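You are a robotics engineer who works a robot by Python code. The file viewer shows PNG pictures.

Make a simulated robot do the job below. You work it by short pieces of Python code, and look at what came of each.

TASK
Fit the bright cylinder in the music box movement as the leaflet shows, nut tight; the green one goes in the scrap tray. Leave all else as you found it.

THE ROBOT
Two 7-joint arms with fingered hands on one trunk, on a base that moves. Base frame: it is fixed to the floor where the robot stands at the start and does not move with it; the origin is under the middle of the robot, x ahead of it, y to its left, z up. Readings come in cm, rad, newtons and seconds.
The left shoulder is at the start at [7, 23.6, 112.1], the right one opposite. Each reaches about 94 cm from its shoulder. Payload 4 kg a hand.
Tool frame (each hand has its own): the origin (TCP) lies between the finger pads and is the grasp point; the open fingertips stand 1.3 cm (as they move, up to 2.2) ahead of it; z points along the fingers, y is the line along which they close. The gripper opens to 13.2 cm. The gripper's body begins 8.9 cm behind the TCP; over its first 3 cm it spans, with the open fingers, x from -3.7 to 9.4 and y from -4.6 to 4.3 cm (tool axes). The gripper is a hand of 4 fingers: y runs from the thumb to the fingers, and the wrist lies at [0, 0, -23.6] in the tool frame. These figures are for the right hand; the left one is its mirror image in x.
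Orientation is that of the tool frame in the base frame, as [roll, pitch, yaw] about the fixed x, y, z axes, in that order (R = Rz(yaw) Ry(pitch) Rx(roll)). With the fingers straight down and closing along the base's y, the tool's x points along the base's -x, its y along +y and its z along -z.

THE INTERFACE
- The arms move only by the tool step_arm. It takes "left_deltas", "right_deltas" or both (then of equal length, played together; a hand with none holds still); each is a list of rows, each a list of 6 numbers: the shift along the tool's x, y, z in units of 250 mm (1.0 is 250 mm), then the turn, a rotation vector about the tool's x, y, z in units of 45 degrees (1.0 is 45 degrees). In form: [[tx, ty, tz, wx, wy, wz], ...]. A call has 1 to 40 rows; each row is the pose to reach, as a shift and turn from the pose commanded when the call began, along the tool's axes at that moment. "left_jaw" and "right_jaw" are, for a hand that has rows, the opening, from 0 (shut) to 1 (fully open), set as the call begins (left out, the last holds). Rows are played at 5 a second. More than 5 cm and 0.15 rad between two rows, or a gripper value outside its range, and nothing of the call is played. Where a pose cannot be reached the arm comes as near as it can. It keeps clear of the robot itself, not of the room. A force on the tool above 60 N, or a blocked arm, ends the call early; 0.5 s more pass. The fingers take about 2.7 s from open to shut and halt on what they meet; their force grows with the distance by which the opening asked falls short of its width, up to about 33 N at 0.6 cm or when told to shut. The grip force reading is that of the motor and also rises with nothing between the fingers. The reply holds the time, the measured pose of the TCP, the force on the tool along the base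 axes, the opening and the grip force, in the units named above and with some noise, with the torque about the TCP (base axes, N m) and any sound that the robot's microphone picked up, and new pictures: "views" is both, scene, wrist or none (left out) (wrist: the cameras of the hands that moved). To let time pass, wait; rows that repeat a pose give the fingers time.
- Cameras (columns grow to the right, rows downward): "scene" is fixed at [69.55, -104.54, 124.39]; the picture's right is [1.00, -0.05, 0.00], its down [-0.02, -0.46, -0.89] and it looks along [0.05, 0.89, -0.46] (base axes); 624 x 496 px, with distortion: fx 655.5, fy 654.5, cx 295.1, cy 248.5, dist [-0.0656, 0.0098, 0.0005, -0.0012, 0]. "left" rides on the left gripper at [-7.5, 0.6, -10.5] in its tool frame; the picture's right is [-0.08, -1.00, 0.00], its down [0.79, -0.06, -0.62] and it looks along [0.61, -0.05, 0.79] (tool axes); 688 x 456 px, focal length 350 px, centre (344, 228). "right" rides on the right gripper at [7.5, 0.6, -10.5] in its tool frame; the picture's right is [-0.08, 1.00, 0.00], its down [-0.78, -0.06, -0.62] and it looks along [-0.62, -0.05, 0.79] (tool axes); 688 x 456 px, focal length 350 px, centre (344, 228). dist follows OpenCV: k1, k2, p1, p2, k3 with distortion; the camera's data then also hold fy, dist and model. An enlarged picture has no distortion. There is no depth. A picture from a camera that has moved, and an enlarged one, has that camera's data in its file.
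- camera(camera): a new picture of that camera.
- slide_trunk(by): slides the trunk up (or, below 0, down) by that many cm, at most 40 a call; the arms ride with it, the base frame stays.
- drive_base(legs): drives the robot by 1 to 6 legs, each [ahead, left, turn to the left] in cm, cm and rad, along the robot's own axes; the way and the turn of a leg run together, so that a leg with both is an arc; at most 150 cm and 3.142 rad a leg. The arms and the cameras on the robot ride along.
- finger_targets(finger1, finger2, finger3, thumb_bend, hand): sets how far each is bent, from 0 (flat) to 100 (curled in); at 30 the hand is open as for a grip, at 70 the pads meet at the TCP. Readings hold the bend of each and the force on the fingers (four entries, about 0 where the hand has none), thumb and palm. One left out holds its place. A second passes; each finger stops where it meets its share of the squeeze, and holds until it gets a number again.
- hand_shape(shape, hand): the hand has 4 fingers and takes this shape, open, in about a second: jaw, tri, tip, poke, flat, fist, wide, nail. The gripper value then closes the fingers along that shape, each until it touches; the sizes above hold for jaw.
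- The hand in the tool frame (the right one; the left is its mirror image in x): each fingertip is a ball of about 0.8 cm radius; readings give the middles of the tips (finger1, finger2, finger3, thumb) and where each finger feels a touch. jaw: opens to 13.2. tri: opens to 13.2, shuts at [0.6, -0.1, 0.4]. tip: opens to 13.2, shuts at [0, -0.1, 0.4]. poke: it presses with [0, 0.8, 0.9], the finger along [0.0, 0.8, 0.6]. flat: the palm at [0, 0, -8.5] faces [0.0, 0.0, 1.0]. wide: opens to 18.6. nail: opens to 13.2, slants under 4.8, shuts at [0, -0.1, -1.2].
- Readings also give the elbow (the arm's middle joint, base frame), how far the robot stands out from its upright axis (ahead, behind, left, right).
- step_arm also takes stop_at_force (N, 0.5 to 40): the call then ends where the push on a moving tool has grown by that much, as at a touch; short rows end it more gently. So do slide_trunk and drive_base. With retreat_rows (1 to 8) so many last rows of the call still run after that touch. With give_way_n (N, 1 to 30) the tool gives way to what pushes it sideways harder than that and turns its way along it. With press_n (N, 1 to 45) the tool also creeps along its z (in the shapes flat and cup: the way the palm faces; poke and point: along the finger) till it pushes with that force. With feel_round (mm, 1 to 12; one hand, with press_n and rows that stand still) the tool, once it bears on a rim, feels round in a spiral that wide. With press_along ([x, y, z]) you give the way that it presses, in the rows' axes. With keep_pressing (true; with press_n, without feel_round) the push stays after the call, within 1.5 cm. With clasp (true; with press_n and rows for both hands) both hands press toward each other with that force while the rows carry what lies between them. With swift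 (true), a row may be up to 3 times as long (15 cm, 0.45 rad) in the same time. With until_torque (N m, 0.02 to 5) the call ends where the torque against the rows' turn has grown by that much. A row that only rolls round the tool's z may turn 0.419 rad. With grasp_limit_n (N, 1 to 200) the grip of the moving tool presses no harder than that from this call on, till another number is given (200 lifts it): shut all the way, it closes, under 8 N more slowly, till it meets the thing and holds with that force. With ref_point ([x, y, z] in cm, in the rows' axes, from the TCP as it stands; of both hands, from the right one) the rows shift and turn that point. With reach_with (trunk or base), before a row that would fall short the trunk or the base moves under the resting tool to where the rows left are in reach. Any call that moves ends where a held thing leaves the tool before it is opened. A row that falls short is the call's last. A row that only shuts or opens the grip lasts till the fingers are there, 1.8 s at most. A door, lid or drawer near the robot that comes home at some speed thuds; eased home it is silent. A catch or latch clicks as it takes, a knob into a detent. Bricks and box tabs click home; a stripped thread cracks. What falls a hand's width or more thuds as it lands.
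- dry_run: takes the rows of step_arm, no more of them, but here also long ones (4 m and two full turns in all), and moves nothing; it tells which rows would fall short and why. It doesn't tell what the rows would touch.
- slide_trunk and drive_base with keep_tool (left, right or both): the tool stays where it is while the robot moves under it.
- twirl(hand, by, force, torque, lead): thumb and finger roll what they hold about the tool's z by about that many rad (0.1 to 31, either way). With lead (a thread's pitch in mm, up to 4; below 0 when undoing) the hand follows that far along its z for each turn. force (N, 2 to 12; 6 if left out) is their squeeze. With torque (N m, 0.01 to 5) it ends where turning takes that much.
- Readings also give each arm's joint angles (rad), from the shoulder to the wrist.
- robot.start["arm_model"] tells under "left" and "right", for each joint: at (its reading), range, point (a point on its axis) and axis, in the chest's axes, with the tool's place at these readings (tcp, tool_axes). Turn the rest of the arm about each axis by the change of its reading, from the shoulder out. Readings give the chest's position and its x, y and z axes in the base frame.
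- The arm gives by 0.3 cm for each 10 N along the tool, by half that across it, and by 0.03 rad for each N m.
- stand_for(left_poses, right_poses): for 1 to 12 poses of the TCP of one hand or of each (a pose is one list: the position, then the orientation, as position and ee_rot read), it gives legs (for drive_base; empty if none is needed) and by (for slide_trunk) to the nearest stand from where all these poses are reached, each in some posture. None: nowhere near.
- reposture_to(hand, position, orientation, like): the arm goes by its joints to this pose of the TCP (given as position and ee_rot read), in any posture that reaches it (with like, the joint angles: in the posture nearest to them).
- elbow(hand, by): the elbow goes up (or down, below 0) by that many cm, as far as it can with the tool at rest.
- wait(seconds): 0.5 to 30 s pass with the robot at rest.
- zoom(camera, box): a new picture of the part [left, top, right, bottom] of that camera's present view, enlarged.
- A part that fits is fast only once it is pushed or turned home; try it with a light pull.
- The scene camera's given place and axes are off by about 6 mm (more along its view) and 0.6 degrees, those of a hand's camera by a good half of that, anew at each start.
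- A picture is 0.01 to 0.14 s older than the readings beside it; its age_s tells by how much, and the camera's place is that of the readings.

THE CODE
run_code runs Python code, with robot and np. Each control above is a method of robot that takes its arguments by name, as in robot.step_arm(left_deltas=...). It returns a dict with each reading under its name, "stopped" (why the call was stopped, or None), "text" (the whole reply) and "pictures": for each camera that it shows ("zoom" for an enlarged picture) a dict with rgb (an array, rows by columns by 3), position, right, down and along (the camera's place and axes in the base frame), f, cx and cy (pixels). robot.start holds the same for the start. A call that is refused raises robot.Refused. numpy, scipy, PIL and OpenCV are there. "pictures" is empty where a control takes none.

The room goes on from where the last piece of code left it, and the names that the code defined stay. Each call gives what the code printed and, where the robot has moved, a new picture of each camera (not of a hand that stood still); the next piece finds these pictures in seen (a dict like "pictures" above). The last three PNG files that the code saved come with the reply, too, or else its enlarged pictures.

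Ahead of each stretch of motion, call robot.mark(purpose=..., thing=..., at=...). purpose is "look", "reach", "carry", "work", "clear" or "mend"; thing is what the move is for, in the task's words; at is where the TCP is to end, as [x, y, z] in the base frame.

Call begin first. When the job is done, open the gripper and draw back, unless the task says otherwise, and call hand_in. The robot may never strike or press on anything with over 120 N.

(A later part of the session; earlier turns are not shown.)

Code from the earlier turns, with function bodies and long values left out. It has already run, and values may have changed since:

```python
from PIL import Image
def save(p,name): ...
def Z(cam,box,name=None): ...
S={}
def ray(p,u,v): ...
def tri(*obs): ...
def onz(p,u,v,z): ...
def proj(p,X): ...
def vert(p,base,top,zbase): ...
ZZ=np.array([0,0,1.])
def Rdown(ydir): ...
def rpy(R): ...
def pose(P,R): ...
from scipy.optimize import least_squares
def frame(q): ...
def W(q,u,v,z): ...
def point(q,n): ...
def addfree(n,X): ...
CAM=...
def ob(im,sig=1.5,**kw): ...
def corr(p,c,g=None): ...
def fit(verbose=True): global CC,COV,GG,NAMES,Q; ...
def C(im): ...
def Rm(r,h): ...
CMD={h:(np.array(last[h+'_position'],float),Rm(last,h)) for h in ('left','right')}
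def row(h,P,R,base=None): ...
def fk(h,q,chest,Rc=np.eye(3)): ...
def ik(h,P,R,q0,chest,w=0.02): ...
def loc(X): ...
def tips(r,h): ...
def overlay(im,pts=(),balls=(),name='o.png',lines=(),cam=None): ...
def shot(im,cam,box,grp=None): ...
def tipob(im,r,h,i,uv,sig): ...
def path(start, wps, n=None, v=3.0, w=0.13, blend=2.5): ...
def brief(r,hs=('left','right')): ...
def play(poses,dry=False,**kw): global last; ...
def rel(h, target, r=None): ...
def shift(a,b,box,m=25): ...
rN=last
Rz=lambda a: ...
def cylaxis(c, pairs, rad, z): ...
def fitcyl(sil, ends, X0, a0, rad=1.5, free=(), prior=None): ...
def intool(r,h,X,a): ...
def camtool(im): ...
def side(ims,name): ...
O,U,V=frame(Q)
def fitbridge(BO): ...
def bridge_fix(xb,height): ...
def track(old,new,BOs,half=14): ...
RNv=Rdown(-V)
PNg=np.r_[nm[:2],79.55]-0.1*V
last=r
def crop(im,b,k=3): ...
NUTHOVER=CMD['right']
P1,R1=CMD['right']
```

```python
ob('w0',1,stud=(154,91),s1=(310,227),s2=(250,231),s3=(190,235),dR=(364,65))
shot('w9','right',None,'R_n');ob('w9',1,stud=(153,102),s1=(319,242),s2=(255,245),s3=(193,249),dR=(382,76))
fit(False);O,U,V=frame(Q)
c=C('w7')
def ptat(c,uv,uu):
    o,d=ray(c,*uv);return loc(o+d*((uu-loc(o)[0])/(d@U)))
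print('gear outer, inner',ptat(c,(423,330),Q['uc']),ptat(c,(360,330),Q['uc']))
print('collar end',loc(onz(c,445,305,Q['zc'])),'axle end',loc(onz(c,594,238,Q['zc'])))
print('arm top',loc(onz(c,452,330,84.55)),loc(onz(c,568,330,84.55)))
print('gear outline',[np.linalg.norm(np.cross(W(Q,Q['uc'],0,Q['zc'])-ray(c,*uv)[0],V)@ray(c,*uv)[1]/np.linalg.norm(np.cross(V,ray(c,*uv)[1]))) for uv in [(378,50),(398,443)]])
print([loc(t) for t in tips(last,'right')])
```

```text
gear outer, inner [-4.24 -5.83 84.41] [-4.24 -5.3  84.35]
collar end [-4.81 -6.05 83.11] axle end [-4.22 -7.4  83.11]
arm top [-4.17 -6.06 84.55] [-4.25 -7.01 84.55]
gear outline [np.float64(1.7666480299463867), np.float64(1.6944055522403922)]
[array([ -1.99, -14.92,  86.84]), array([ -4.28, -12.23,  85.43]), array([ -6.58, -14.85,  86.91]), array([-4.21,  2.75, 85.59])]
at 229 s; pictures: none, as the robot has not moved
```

```python
P1,R1=CMD['right']
RP=Rz(0.05)@RNv;ft=np.array([-0.02,7.4,0.43])
PF=rel('right',W(Q,-6.22,-7.15,83.5)-RP@ft)
print(loc(PF))
robot.mark(purpose='mend',thing='gear of the bright cylinder',at=(PF+0.8*V).tolist())
ps=path(CMD['right'],[(P1+[0,0,1.0],R1),(np.r_[PF[:2],P1[2]+1.0],RP),(PF+[0,0,1.4],RP)],v=1.6,blend=0.8)
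r=play({'right':ps})
shot('x0','right',[480,110,640,250],'R_o');save(S['x0'],'z1.png')
shot('x1','scene',[240,168,344,251]);save(S['x1'],'z2.png')
print([loc(t) for t in tips(last,'right')])
```

```text
[-6.5   0.17 83.99]
t 230.7 stopped: None
right pos [69.55, -9.08, 85.08] loc [-6.63  0.49 85.08] rot [-3.14, 0.0, 0.34] F [-0.2, -0.1, 0.1] M [-0.01, 0.0, 0.01] w 13.07 g 0.0 ff [0.0, 0.0, 0.1, 0.0, 0.0, 0.1]
   tips [[2.28, 10.08, -0.99], [-0.02, 7.4, 0.43], [-2.31, 10.03, -1.05], [0.01, -7.58, 0.33]] q [2.089, 0.38, -2.096, 1.984, -1.093, 0.312, -1.927]
  > right joints allow a turn about the tool's z of: [4.887, -1.222]
[array([-3.8 , -9.45, 86.05]), array([-6.24, -6.9 , 84.64]), array([-8.38, -9.65, 86.11]), array([-7.04,  8.06, 84.76])]
at 231 s; pictures: scene, right, z1.png, z2.png
```

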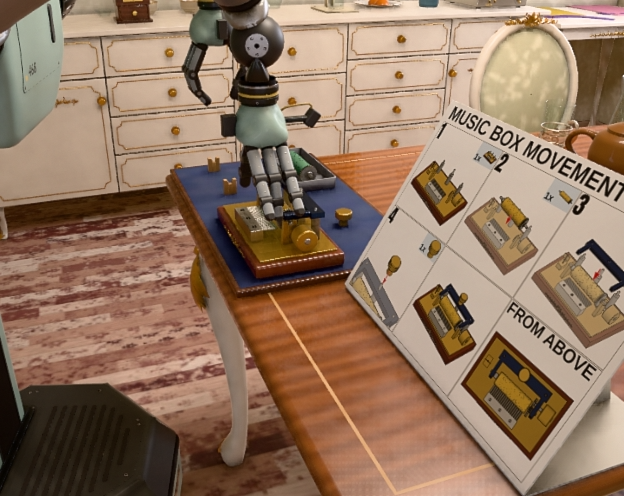

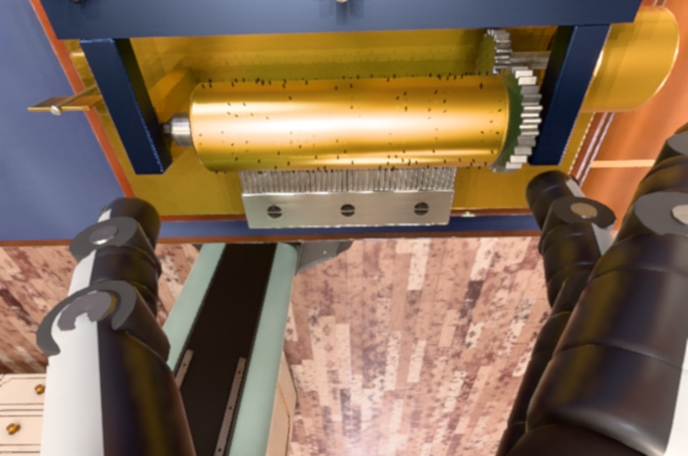

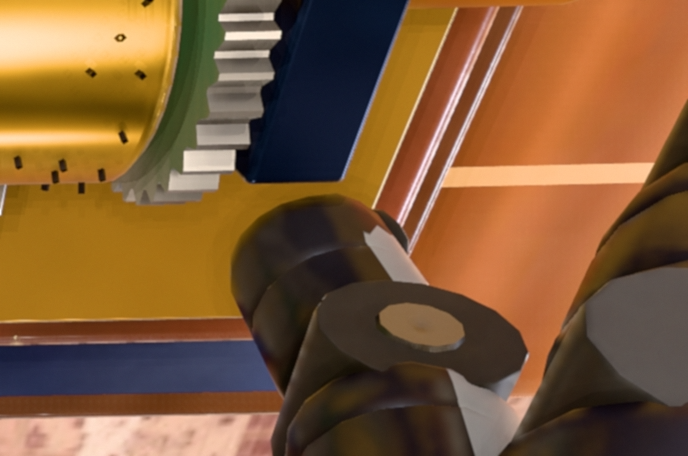

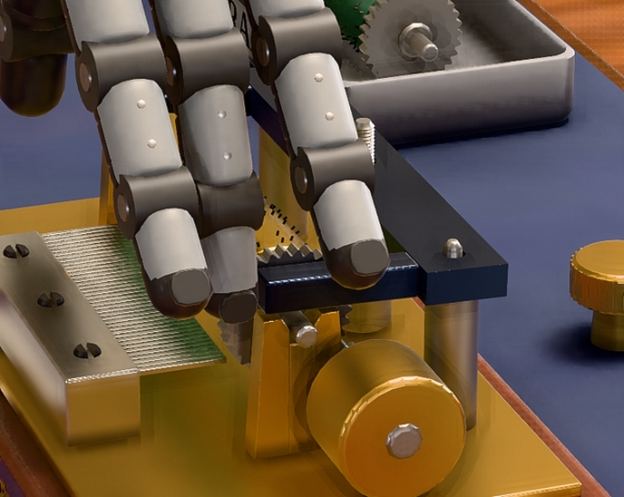

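```python
P1,R1=CMD['right']
ps=[(P1-[0,0,z],R1) for z in (.2,.55,.9)]+[(P1-[0,0,1.1]+V*d,R1) for d in (.05,.2,.32,.42,.5,.57,.64)]
r=play({'right':ps},stop_at_force=3)
shot('x2','right',[480,110,640,250],'R_p');save(S['x2'],'z1.png')
shot('x3','scene',[240,168,344,251]);save(S['x3'],'z2.png')
print([loc(t) for t in tips(last,'right')])
print('arm',shift('a','x3',(385,252,430,308),m=12),'axle',shift('a','x3',(290,320,318,348),m=12))
```

```text
t 233.1 stopped: None
right pos [69.47, -8.5, 84.22] loc [-6.54  1.07 84.22] rot [-3.14, 0.0, 0.338] F [-0.6, -1.0, 0.3] M [-0.01, -0.02, 0.01] w 13.07 g 0.1 ff [0.0, 0.1, 0.1, 0.0, 0.0, 0.0]
   tips [[2.28, 10.08, -0.99], [-0.02, 7.4, 0.43], [-2.31, 10.03, -1.05], [0.01, -7.58, 0.33]] q [2.066, 0.367, -2.096, 1.979, -1.084, 0.29, -1.916]
  > right joints allow a turn about the tool's z of: [4.887, -1.222]
[array([-3.73, -8.88, 85.19]), array([-6.17, -6.32, 83.78]), array([-8.32, -9.07, 85.25]), array([-6.93,  8.64, 83.9 ])]
arm (0.86, -3.48, 0.93) axle (2.27, 1.14, 0.87)
at 233 s; pictures: scene, right, z1.png, z2.png
```

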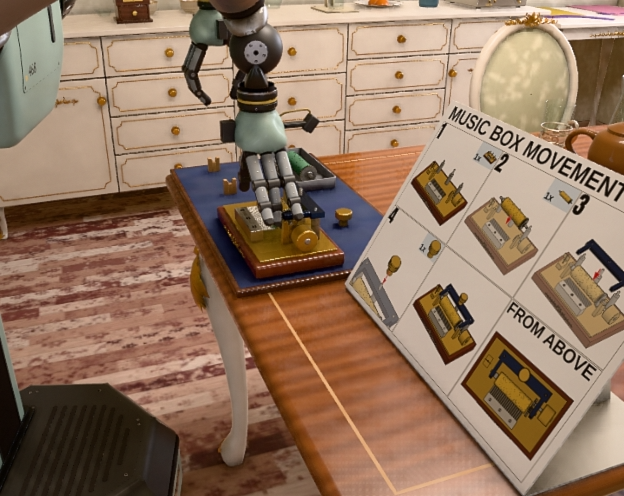

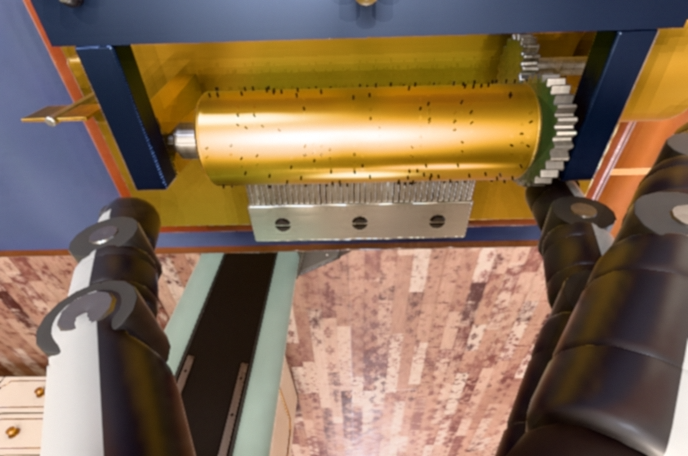

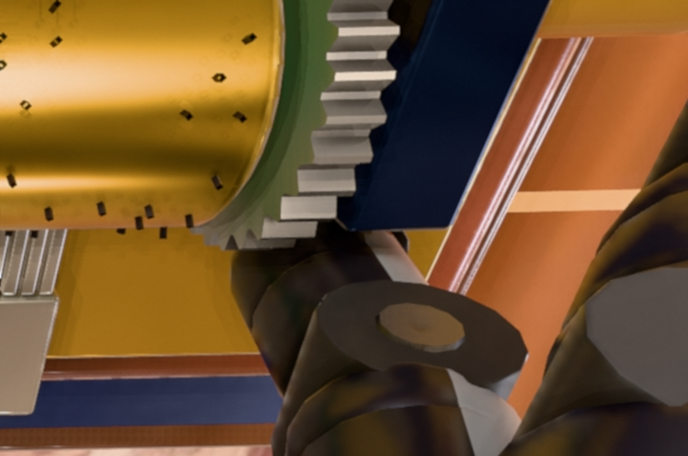

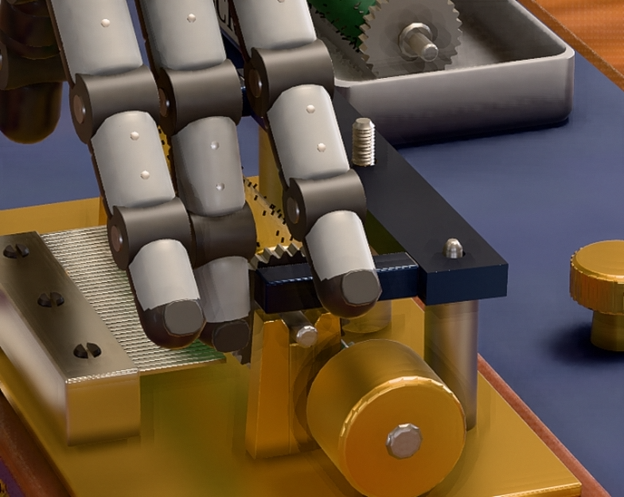

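```python
P1,R1=CMD['right']
ps=[(P1-[0,0,z]+V*d,R1) for z,d in ((.12,.03),(.25,.08),(.3,.14),(.3,.2),(.3,.25),(.3,.3))]
r=play({'right':ps},stop_at_force=3)
shot('x4','right',[480,110,640,250],'R_q');save(S['x4'],'z1.png')
shot('x5','scene',[240,168,344,251]);save(S['x5'],'z2.png')
print([loc(t) for t in tips(last,'right')])
print('arm',shift('a','x5',(385,252,430,308),m=12),'axle',shift('a','x5',(290,320,318,348),m=12))
```

```text
t 234.7 stopped: None
right pos [69.41, -8.21, 83.91] loc [-6.52  1.36 83.91] rot [-3.14, 0.0, 0.338] F [-0.4, -0.9, -0.1] M [-0.04, 0.0, -0.03] w 13.18 g 0.1 ff [0.1, 0.7, 0.1, 0.1, 0.0, 0.0]
   tips [[2.28, 10.08, -0.99], [0.02, 7.5, 0.57], [-2.31, 10.03, -1.05], [0.01, -7.58, 0.33]] q [2.059, 0.358, -2.096, 1.977, -1.084, 0.284, -1.908]
  > right_touch: [-, [0.56, 6.99, 0.38], -, -]
  > right joints allow a turn about the tool's z of: [4.887, -1.222]
[array([-3.71, -8.58, 84.88]), array([-6.1 , -6.12, 83.33]), array([-8.29, -8.78, 84.94]), array([-6.91,  8.93, 83.59])]
arm (-1.61, -0.93, 0.97) axle (0.64, -1.29, 0.87)
at 235 s; pictures: scene, right, z1.png, z2.png
```

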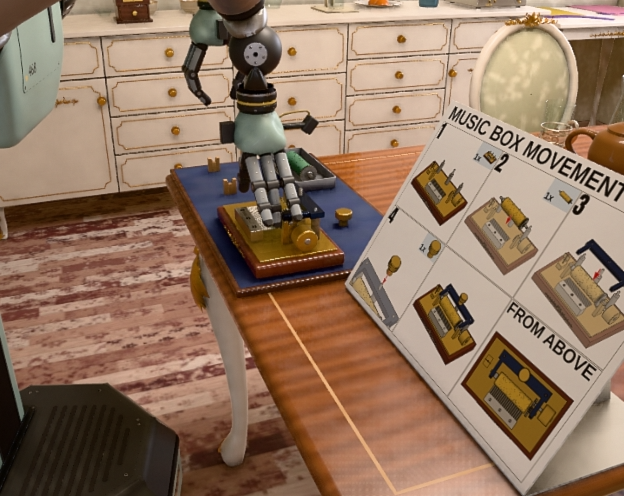

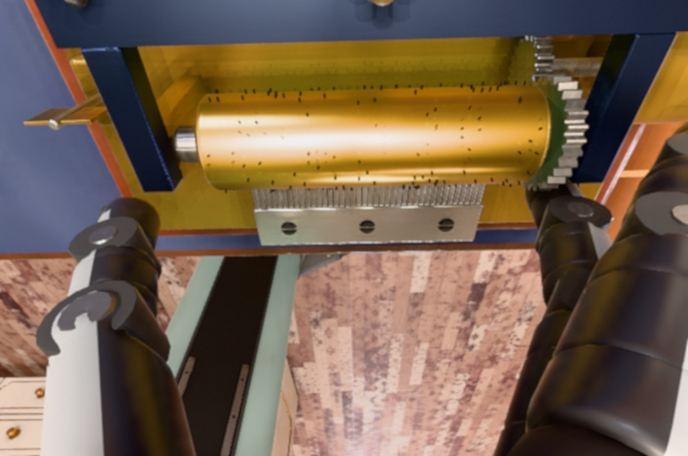

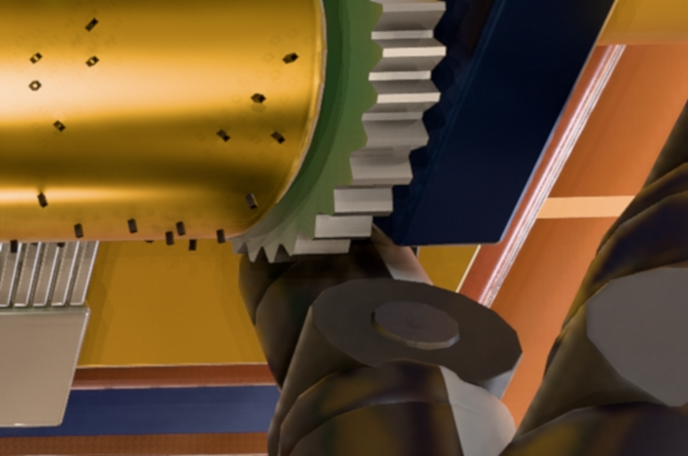

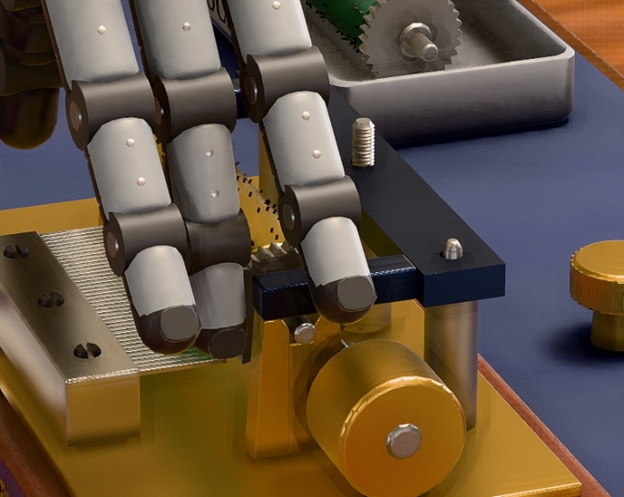

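```python
P1,R1=CMD['right']
robot.mark(purpose='clear',thing='gear of the bright cylinder',at=(P1+[0,0,4]).tolist())
b=P1-0.5*V-0.2*U
r=play({'right':[(P1-0.3*V-0.08*U,R1),(b+[0,0,.4],R1),(b+[0,0,1.4],R1),(b+[0,0,2.8],R1),(b+[0,0,4.0],R1)]})
robot.mark(purpose='reach',thing='nut',at=PNg.tolist())
ps=path(CMD['right'],[(W(Q,-4.5,1.0,89.6),RNv),(np.r_[NUTHOVER[0][:2],89.2],RNv),(NUTHOVER[0]-[0,0,0.5],RNv)],v=2.6,blend=2.2)
r=play({'right':ps},right_jaw=4.2/13.2)
shot('q4','scene',[250,168,354,251])
Image.fromarray(np.vstack([crop('n3',(170,225,460,365),3),crop('q4',(170,225,460,365),3),crop('n3',(25,55,315,175),3),crop('q4',(25,55,315,175),3)])).save('z1.png')
for b in [(425,255,455,305),(350,260,385,312),(185,268,230,318),(38,90,70,128),(380,232,405,262),(228,320,258,348)]: print(b,shift('n3','q4',b,m=12))
shot('m3','right',None,'R_r');shot('m4','right',[230,110,460,290],'R_r');save(S['m4'],'z2.png')
shot('q5','left',[330,255,430,325],'L_j');side(['q1','q5'],'z3.png')
```

```text
t 236.4 stopped: None
right pos [69.39, -8.83, 88.03] loc [-6.71  0.77 88.03] rot [-3.14, -0.002, 0.34] F [-0.5, 0.4, 0.0] M [0.03, -0.02, -0.01] w 13.18 g 0.1 ff [0.1, 0.0, 0.0, 0.0, 0.0, 0.1]
   tips [[2.28, 10.08, -0.99], [0.03, 7.37, 0.46], [-2.31, 10.03, -1.05], [-0.05, -7.6, 0.31]] q [2.143, 0.384, -2.072, 1.993, -1.11, 0.368, -1.916]
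  > right joints allow a turn about the tool's z of: [4.887, -1.222]
t 239.5 stopped: None
right pos [83.53, -3.46, 81.26] loc [ 8.37  1.95 81.26] rot [3.14, -0.001, 0.294] F [0.0, 0.7, -0.6] M [0.01, 0.0, -0.03] w 4.25 g 0.0 ff [0.1, 0.0, 0.1, 0.0, 0.0, 0.0]
   tips [[2.32, 10.1, -1.22], [-0.03, 2.88, 0.51], [-2.31, 10.23, -1.16], [0.02, -3.1, 0.36]] q [1.915, 0.045, -2.213, 1.281, -1.054, 0.496, -2.18]
  > right joints allow a turn about the tool's z of: [5.411, -1.047]
(425, 255, 455, 305) (-1.19, -0.31, 0.99)
(350, 260, 385, 312) (-1.38, -0.67, 0.97)
(185, 268, 230, 318) (-1.79, -0.9, 0.94)
(38, 90, 70, 128) (0.27, -0.96, 0.97)
(380, 232, 405, 262) (-0.03, -0.17, 0.99)
(228, 320, 258, 348) (1.49, -1.69, 0.87)
at 240 s; pictures: scene, right, z1.png, z2.png, z3.png
```

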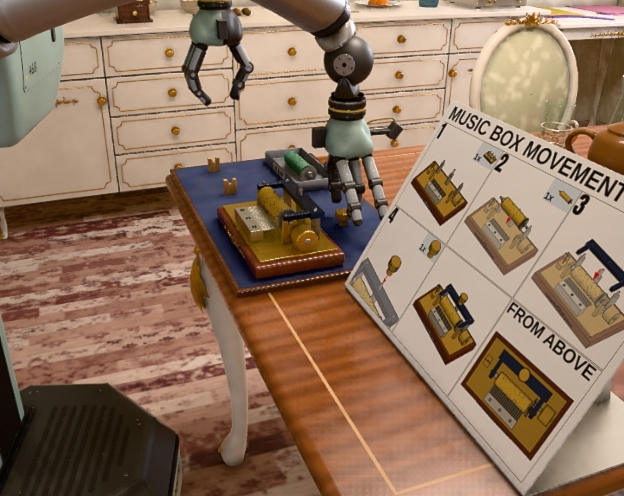

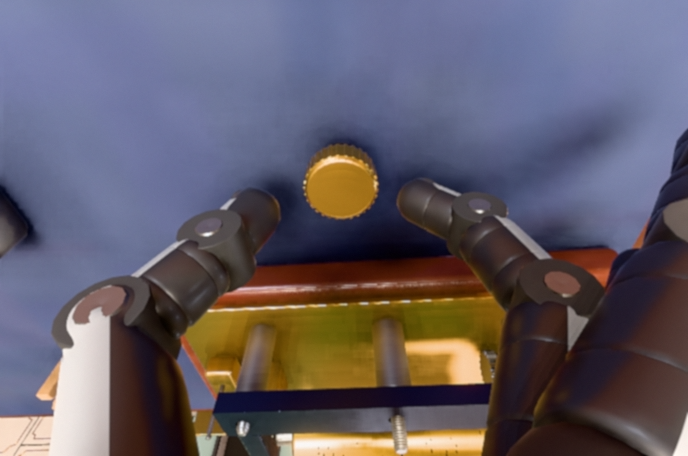

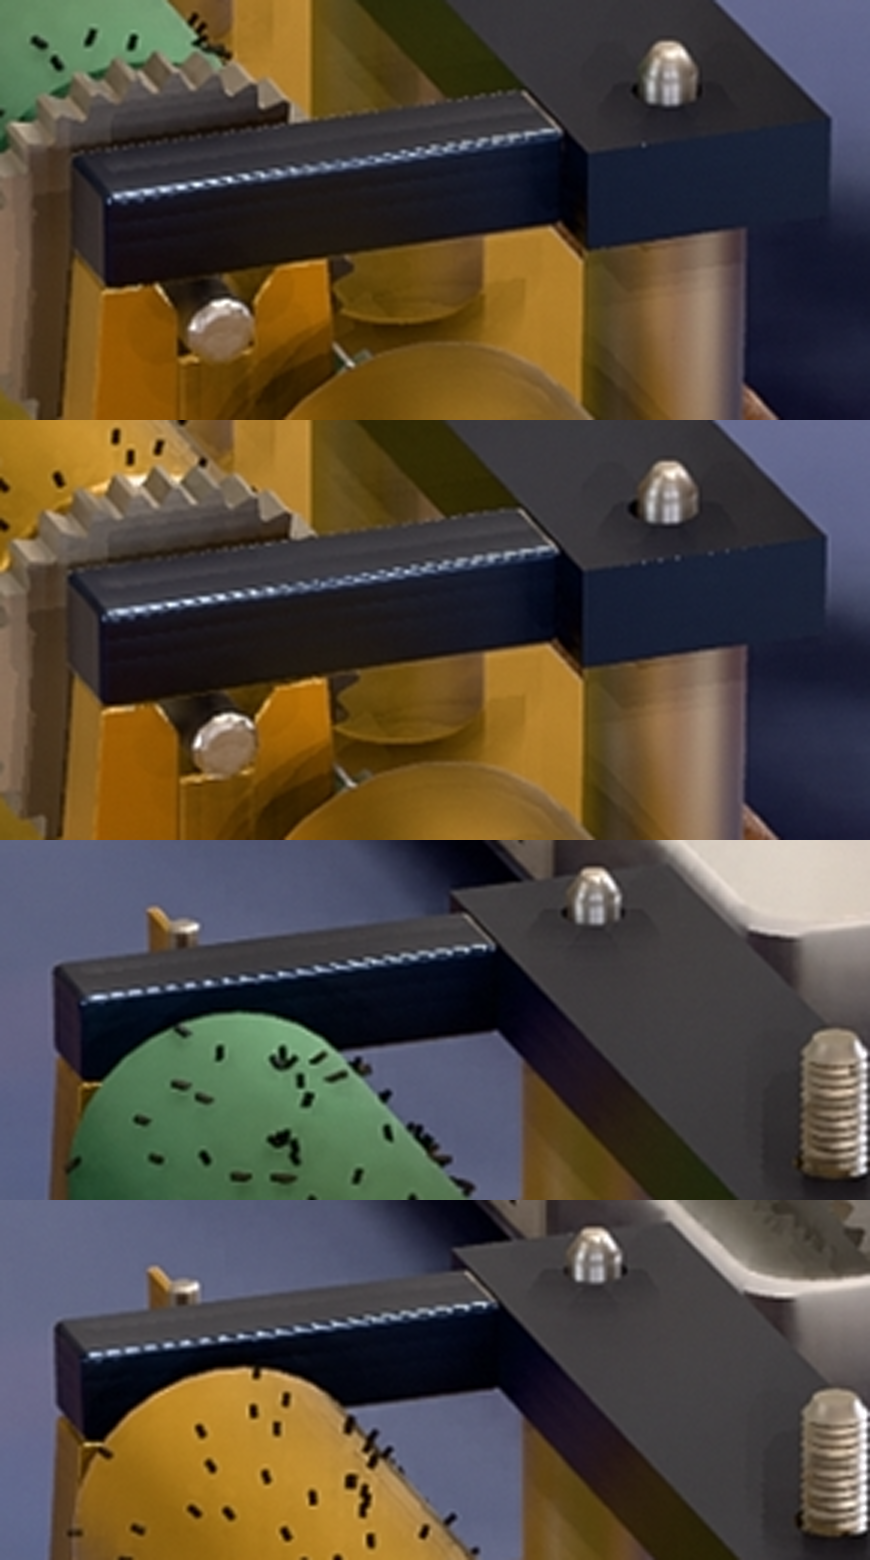

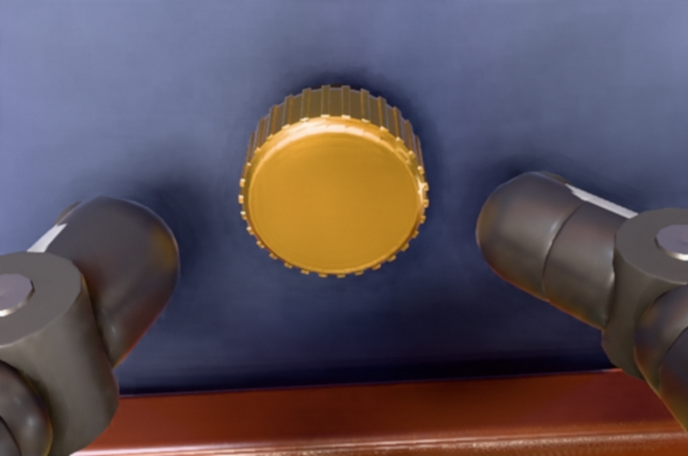

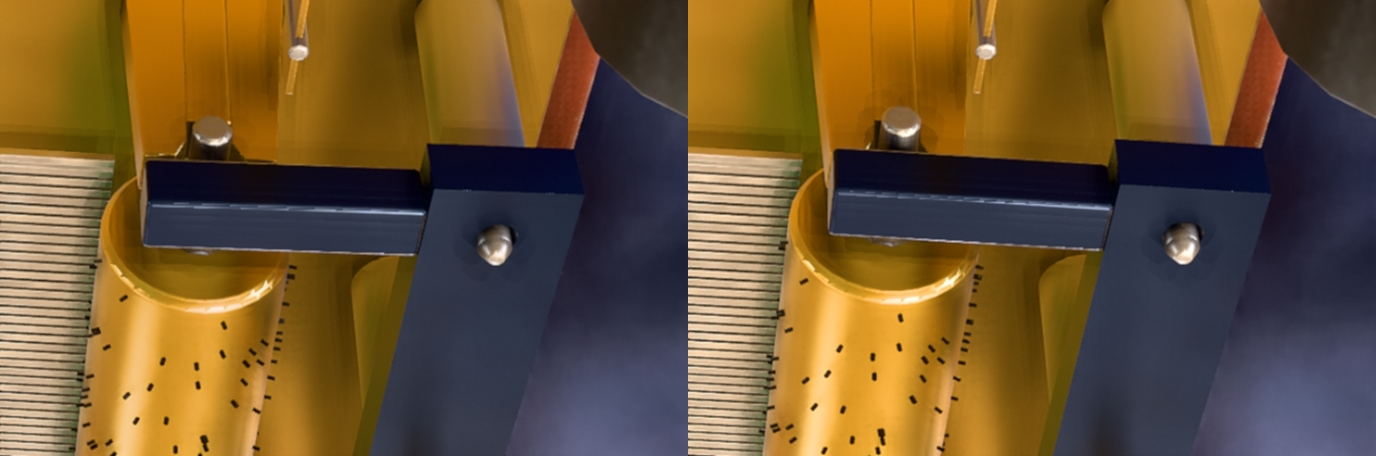

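```python
def nutfit(im,pts,R=1.43,z=None):
    # centre of the head's top rim (upright nut) from outline points; free height if z is None
    c=corr(S[im],CC[CAM[im]])
    z0=S[im]['position'][2]-10.6 if z is None else z
    X0=np.mean([onz(c,*uv,z0) for uv in pts],0)
    def f(x):
        zz=x[2] if z is None else z
        return [np.linalg.norm((onz(c,*uv,zz)-x)[:2])-R for uv in pts]+[0 if z is None else x[2]-z]
    s=least_squares(f,X0);return s.x,s.fun
Xn,e=nutfit('m4',[(238,197),(429,195),(333,277),(330,115),(262,251),(402,250)])
print(loc(Xn),e,intool(last,'right',Xn,ZZ)[0])
Xr,e=nutfit('nutheld0',[(228,180),(437,180),(335,270),(330,103),(255,240),(410,241)]);print('at removal',loc(Xr),e,intool(rN,'right',Xr,ZZ)[0])
Xr,e=nutfit('r7',[(278,155),(453,153),(365,231),(363,77),(302,206),(429,205)]);print('tight',loc(Xr),e)
```

```text
[ 8.51  1.91 79.6 ] [-0.    0.02 -0.01 -0.01  0.01 -0.02  0.  ] [0.14 0.04 1.66]
Traceback (most recent call last):
  File "code65", line 13, in <module>
    Xr,e=nutfit('nutheld0',[(228,180),(437,180),(335,270),(330,103),(255,240),(410,241)]);print('at removal',loc(Xr),e,intool(rN,'right',Xr,ZZ)[0])
         ~~~~~~^^^^^^^^^^^^^^^^^^^^^^^^^^^^^^^^^^^^^^^^^^^^^^^^^^^^^^^^^^^^^^^^^^^^^^^^^^
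  File "code65", line 4, in nutfit
    c=corr(S[im],CC[CAM[im]])
                    ~~~^^^^
KeyError: 'nutheld0'
at 240 s; pictures: none, as the robot has not moved
```

```python
CAM['nutheld0']='right'
Xr,e=nutfit('nutheld0',[(228,180),(437,180),(335,270),(330,103),(255,240),(410,241)]);print('at removal',loc(Xr),e,intool(rN,'right',Xr,ZZ)[0])
Xt,e=nutfit('r7',[(278,155),(453,153),(365,231),(363,77),(302,206),(429,205)]);print('tight',loc(Xt),e)
tn=intool(last,'right',Xn,ZZ)[0]
P1,R1=CMD['right'];P2=P1+Rm(last,'right')@(tn-np.array([0,-0.08,-0.03]))
r=play({'right':path(CMD['right'],[(P2,R1)],n=5)},stop_at_force=3)
shot('m5','right',[230,140,460,320],'R_s')
save(S['m5'],'z1.png')
```

```text
at removal [-0.14 -0.14 87.92] [ 0.01  0.01  0.01 -0.   -0.01 -0.01  0.  ] [-0.35  0.17  0.07]
tight [ 0.1   0.07 86.96] [ 0.    0.02  0.01 -0.01 -0.   -0.02  0.  ]
t 240.9 stopped: None
right pos [83.65, -3.4, 79.6] loc [ 8.5   1.98 79.6 ] rot [3.14, -0.001, 0.294] F [0.5, 0.0, -0.6] M [0.0, 0.02, 0.02] w 4.25 g 0.0 ff [0.0, 0.0, 0.0, 0.1, 0.0, 0.0]
   tips [[2.32, 10.1, -1.22], [-0.03, 2.88, 0.51], [-2.31, 10.23, -1.16], [0.02, -3.1, 0.36]] q [1.885, 0.04, -2.224, 1.267, -1.037, 0.476, -2.18]
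  > right joints allow a turn about the tool's z of: [5.411, -1.047]
at 241 s; pictures: scene, right, z1.png
```

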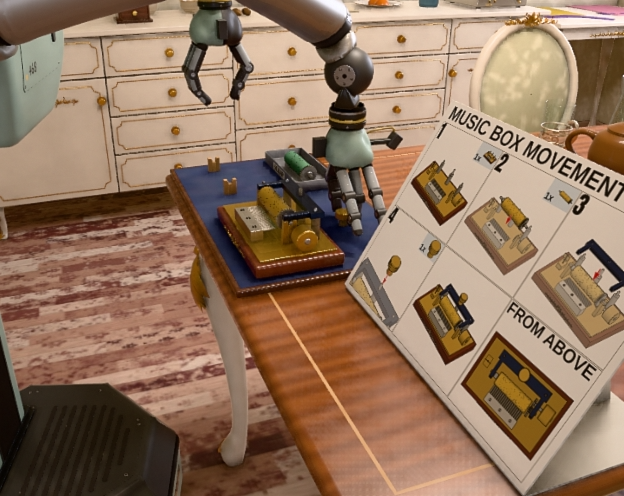

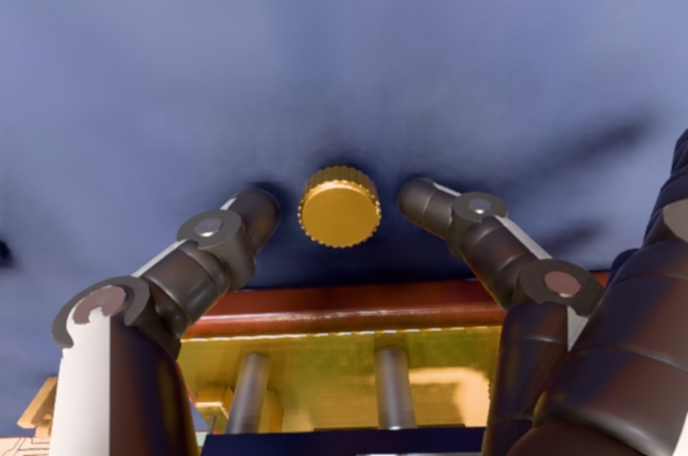

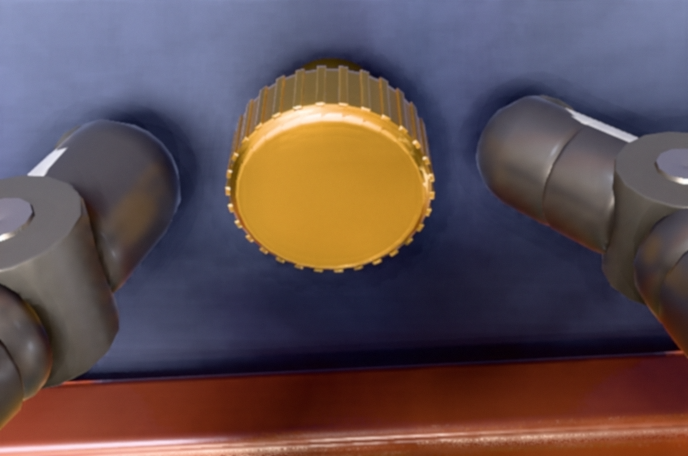

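```python
P1,R1=CMD['right']
r=play({'right':[(P1,R1)]},right_jaw=0,grasp_limit_n=7.5)
shot('m6','right',[230,140,460,320],'R_s')
if r['right_grasp_force']>4:
    tn_off=np.array(r['right_position'])-Xn
    PS=P1+(W(Q,0,0,0)-Xn)*[1,1,0];PS[2]=P1[2]+(88.6-r['right_position'][2])
    robot.mark(purpose='carry',thing='nut',at=W(Q,0,0,87.3).tolist())
    ps=path(CMD['right'],[(np.r_[P1[:2],90.2],R1),(np.r_[PS[:2],90.2],R1),(PS,R1)],v=2.2,blend=1.5)
    r=play({'right':ps})
    shot('u0','right',None,'R_t');shot('u1','right',[230,140,460,320],'R_t');side(['m6','u1'],'z1.png')
    shot('u2','scene',[270,155,340,211]);save(S['u2'],'z2.png')
    shot('u3','left',[340,290,440,380],'L_j');save(S['u3'],'z3.png')
```

```text
t 242.6 stopped: None
right pos [83.64, -3.38, 79.58] loc [ 8.49  2.   79.58] rot [3.14, -0.001, 0.294] F [-0.7, 0.3, -0.3] M [0.0, 0.01, 0.0] w 2.48 g 7.4 ff [0.1, 6.3, 0.0, 0.0, 6.5, 0.0]
   tips [[2.36, 9.37, -0.54], [-0.02, 1.81, 0.52], [-2.28, 9.38, -0.55], [0.01, -2.07, 0.36]] q [1.883, 0.04, -2.224, 1.267, -1.037, 0.476, -2.178]
  > left_mean force: [-0.05, -0.03, -0.16]
  > right_mean force: [0.14, 0.04, -0.02]
  > right_touch: [-, [0.04, 1.34, 0.54], -, [-0.06, -1.36, 0.24]]
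  > right joints allow a turn about the tool's z of: [5.411, -1.047]
t 246.0 stopped: None
right pos [76.04, -7.66, 88.61] loc [-0.    0.03 88.61] rot [3.14, -0.001, 0.294] F [0.0, 1.1, -0.8] M [0.0, -0.06, 0.02] w 2.48 g 7.0 ff [0.0, 6.4, 0.0, 0.1, 6.3, 0.0]
   tips [[2.33, 7.68, 0.37], [-0.02, 1.81, 0.52], [-2.27, 7.99, 0.32], [0.01, -2.07, 0.36]] q [2.115, 0.281, -2.115, 1.716, -1.121, 0.457, -2.04]
  > right_touch: [-, [0.03, 1.32, 0.45], -, [0.01, -1.34, 0.33]]
  > right joints allow a turn about the tool's z of: [5.061, -1.222]
at 246 s; pictures: scene, right, z1.png, z2.png, z3.png
```

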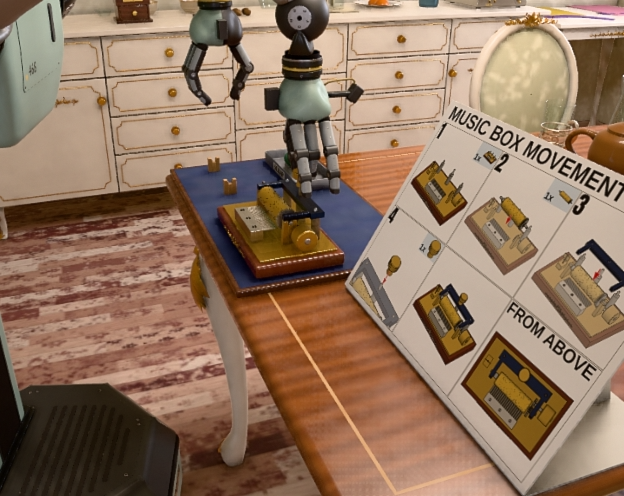

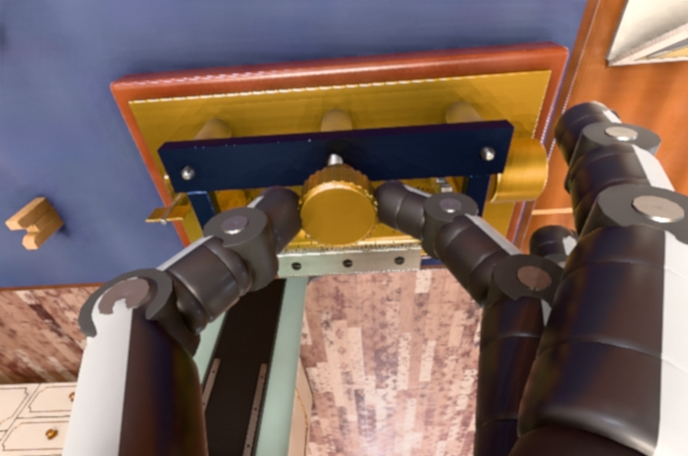

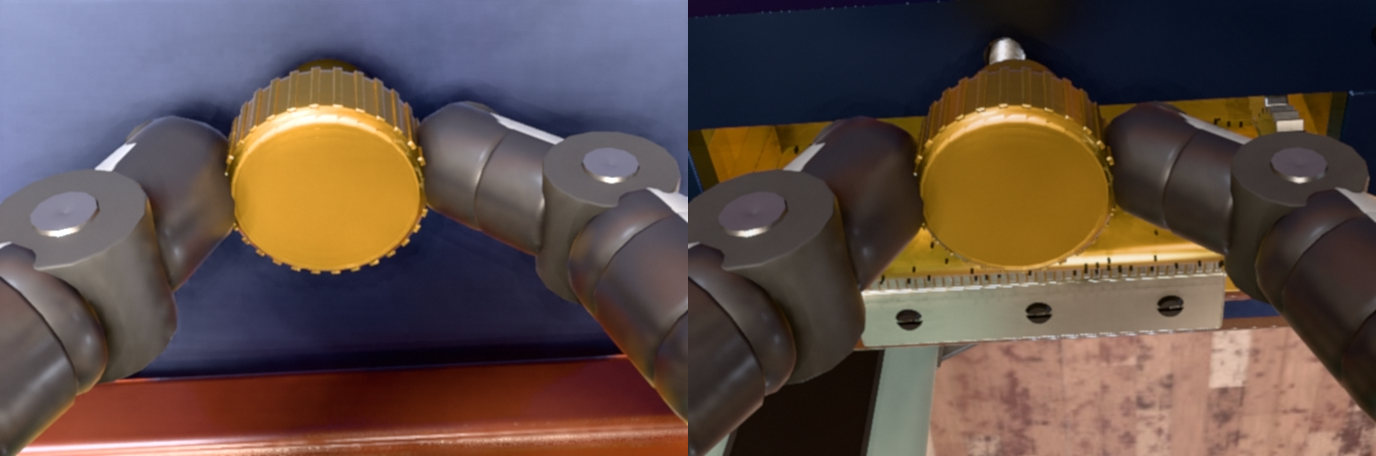

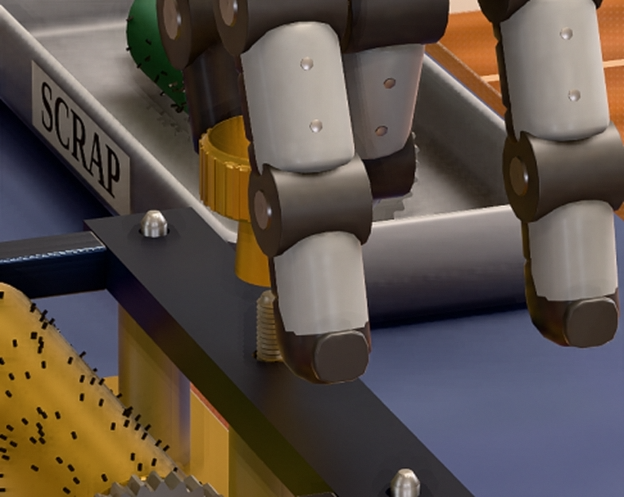

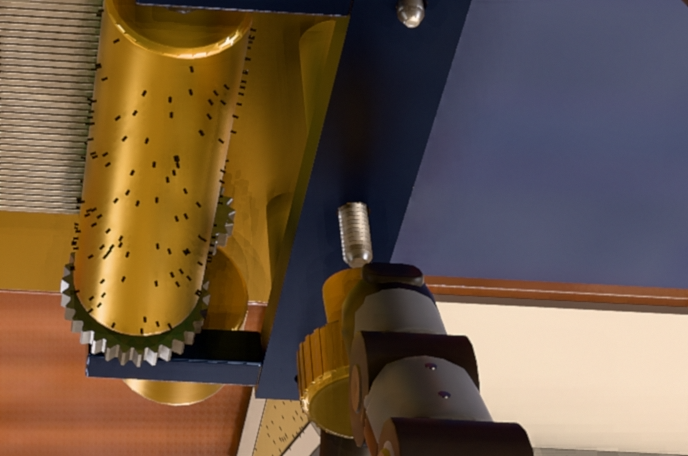

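```python
ob('u1',2,s3=(221,320),s2=(351,313),s1=(482,306));ob('u0',1,dL=(187,175),dR=(487,157),fly=(164,221))
ob('u3',3,stud=(358,261),dL=(410,22));ob('u2',3,dL=(153,211),dR=(404,471))
fit(False);O,U,V=frame(Q)
zn=Q['zn']+1.72
def circ(rr,z,u=0,v=0): return [W(Q,u+rr*np.cos(a),v+rr*np.sin(a),z) for a in np.linspace(0,6.3,50)]
L=[circ(1.43,zn-.08),circ(1.43,zn-1.15),circ(.8,zn-2.52),circ(.28,Q['zst']-.15),circ(.28,Q['zt'])]
for i,im in enumerate(('u1','u2','u3')): overlay(im,lines=L,name=f'z{i+1}.png')
```

```text
at 246 s; pictures: z1.png, z2.png, z3.png
```

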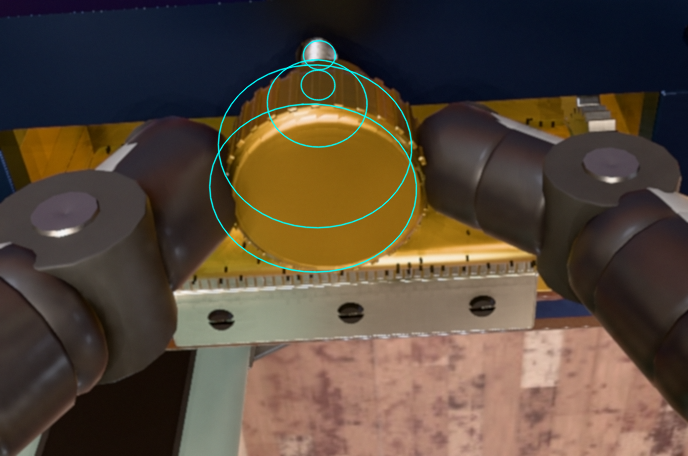

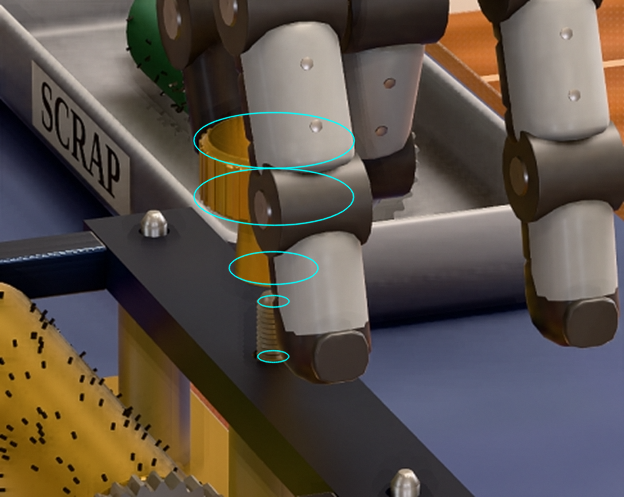

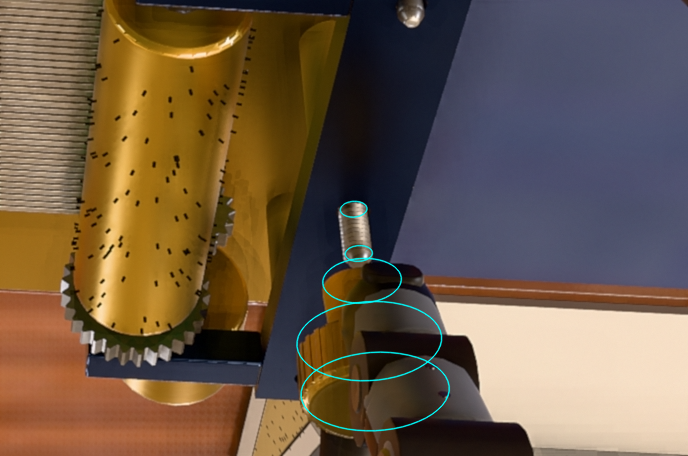

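```python
P1,R1=CMD['right'];P2=P1+0.19*V-0.02*U-[0,0,0.3]
r=play({'right':path(CMD['right'],[(P2,R1)],n=3)},stop_at_force=3)
shot('u4','right',[230,140,460,320],'R_u');shot('u5','scene',[270,155,340,211]);shot('u6','left',[340,290,440,380],'L_j')
for n,uv in dict(s3=(221,320),s2=(351,313),s1=(482,306)).items():
    d=shift('u1','u4',(uv[0]-20,uv[1]-15,uv[0]+20,uv[1]+15),m=30);ob('u4',1.5,**{n:(uv[0]+d[0],uv[1]+d[1])});print(d)
fit(False)
zn2=zn+r['right_position'][2]-88.61
L=[circ(1.43,zn2-.08),circ(1.43,zn2-1.15),circ(.76,zn2-2.52),circ(.28,Q['zt'])]
for i,im in enumerate(('u4','u5','u6')): overlay(im,lines=L,name=f'z{i+1}.png')
```

```text
t 247.1 stopped: None
right pos [76.07, -7.63, 88.24] loc [ 0.04  0.05 88.24] rot [3.14, -0.001, 0.294] F [0.0, -0.5, -1.1] M [-0.01, 0.0, -0.01] w 2.48 g 7.6 ff [0.1, 6.4, 0.0, 0.1, 6.4, 0.1]
   tips [[2.33, 7.68, 0.37], [-0.02, 1.81, 0.52], [-2.27, 7.99, 0.32], [0.01, -2.07, 0.36]] q [2.11, 0.279, -2.115, 1.717, -1.119, 0.45, -2.035]
  > right_touch: [-, [-0.02, 1.26, 0.51], -, [-0.03, -1.41, 0.26]]
  > right joints allow a turn about the tool's z of: [5.061, -1.222]
(4.23, 6.06, 0.99)
(5.65, 5.99, 0.99)
(7.17, 6.0, 1.0)
at 247 s; pictures: scene, z1.png, z2.png, z3.png
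```

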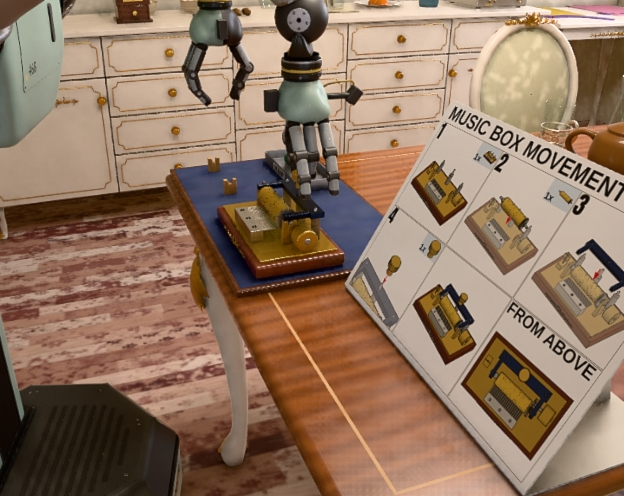

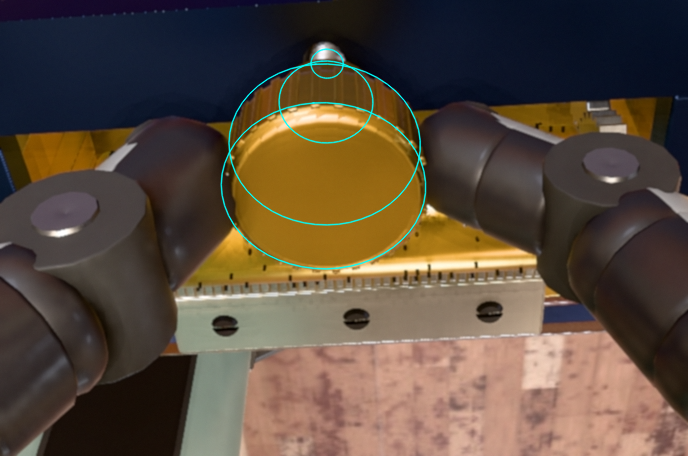

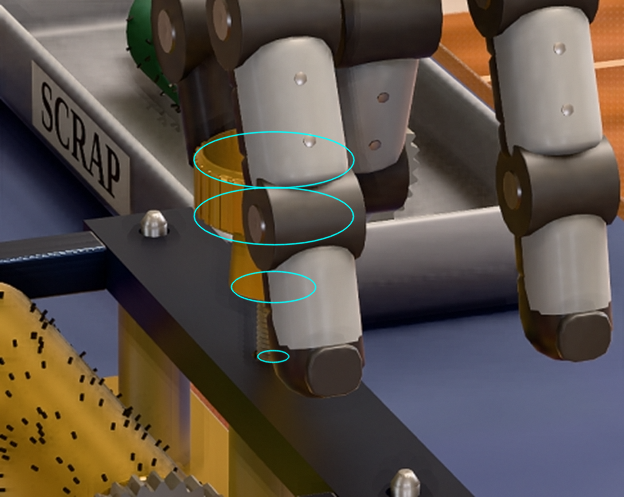

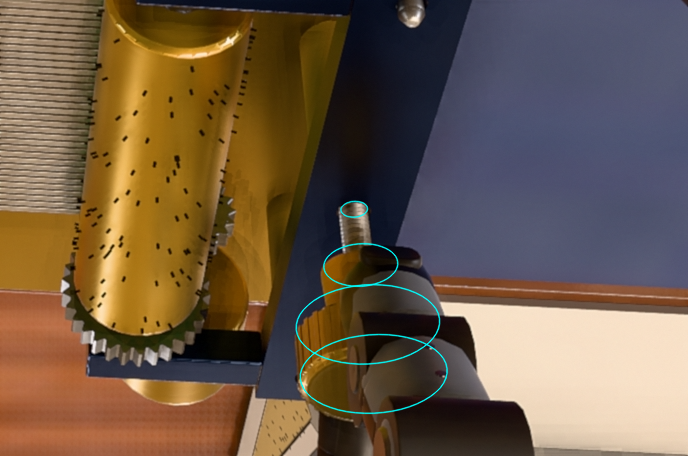

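```python
P1,R1=CMD['right']
r=play({'right':[(P1+0.03*V-[0,0,z],R1) for z in (.1,.2,.32,.46,.6,.74,.86,.96,1.06,1.16,1.26,1.36)]},stop_at_force=3)
shot('u7','right',[230,140,460,320],'R_v');save(S['u7'],'z1.png');shot('u8','scene',[270,155,340,211]);save(S['u8'],'z2.png');shot('u9','left',[340,290,440,380],'L_j');save(S['u9'],'z3.png')
```

```text
t 249.7 stopped: stopped in row 10 (right hand): the force on the tool changed by as much as was asked; the commanded pose now lies on the row's line, as far along as the tool got
right pos [76.17, -7.6, 87.32] loc [ 0.14  0.04 87.32] rot [3.138, -0.001, 0.294] F [-0.2, -1.8, -2.0] M [0.0, 0.0, -0.02] w 2.43 g 7.4 ff [0.0, 6.7, 0.0, 0.1, 5.8, 0.1]
   tips [[2.33, 7.68, 0.37], [-0.02, 1.81, 0.52], [-2.27, 7.99, 0.32], [0.01, -2.07, 0.36]] q [2.091, 0.276, -2.121, 1.716, -1.11, 0.433, -2.032]
  > right_touch: [-, [0.02, 1.35, 0.52], -, [-0.02, -1.31, 0.33]]
  > right joints allow a turn about the tool's z of: [5.061, -1.047]
  > stopped in row 10 (right hand): the force on the tool changed by as much as was asked; the commanded pose now lies on the row's line, as far along as the tool got
at 250 s; pictures: scene, right, z1.png, z2.png, z3.png
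```

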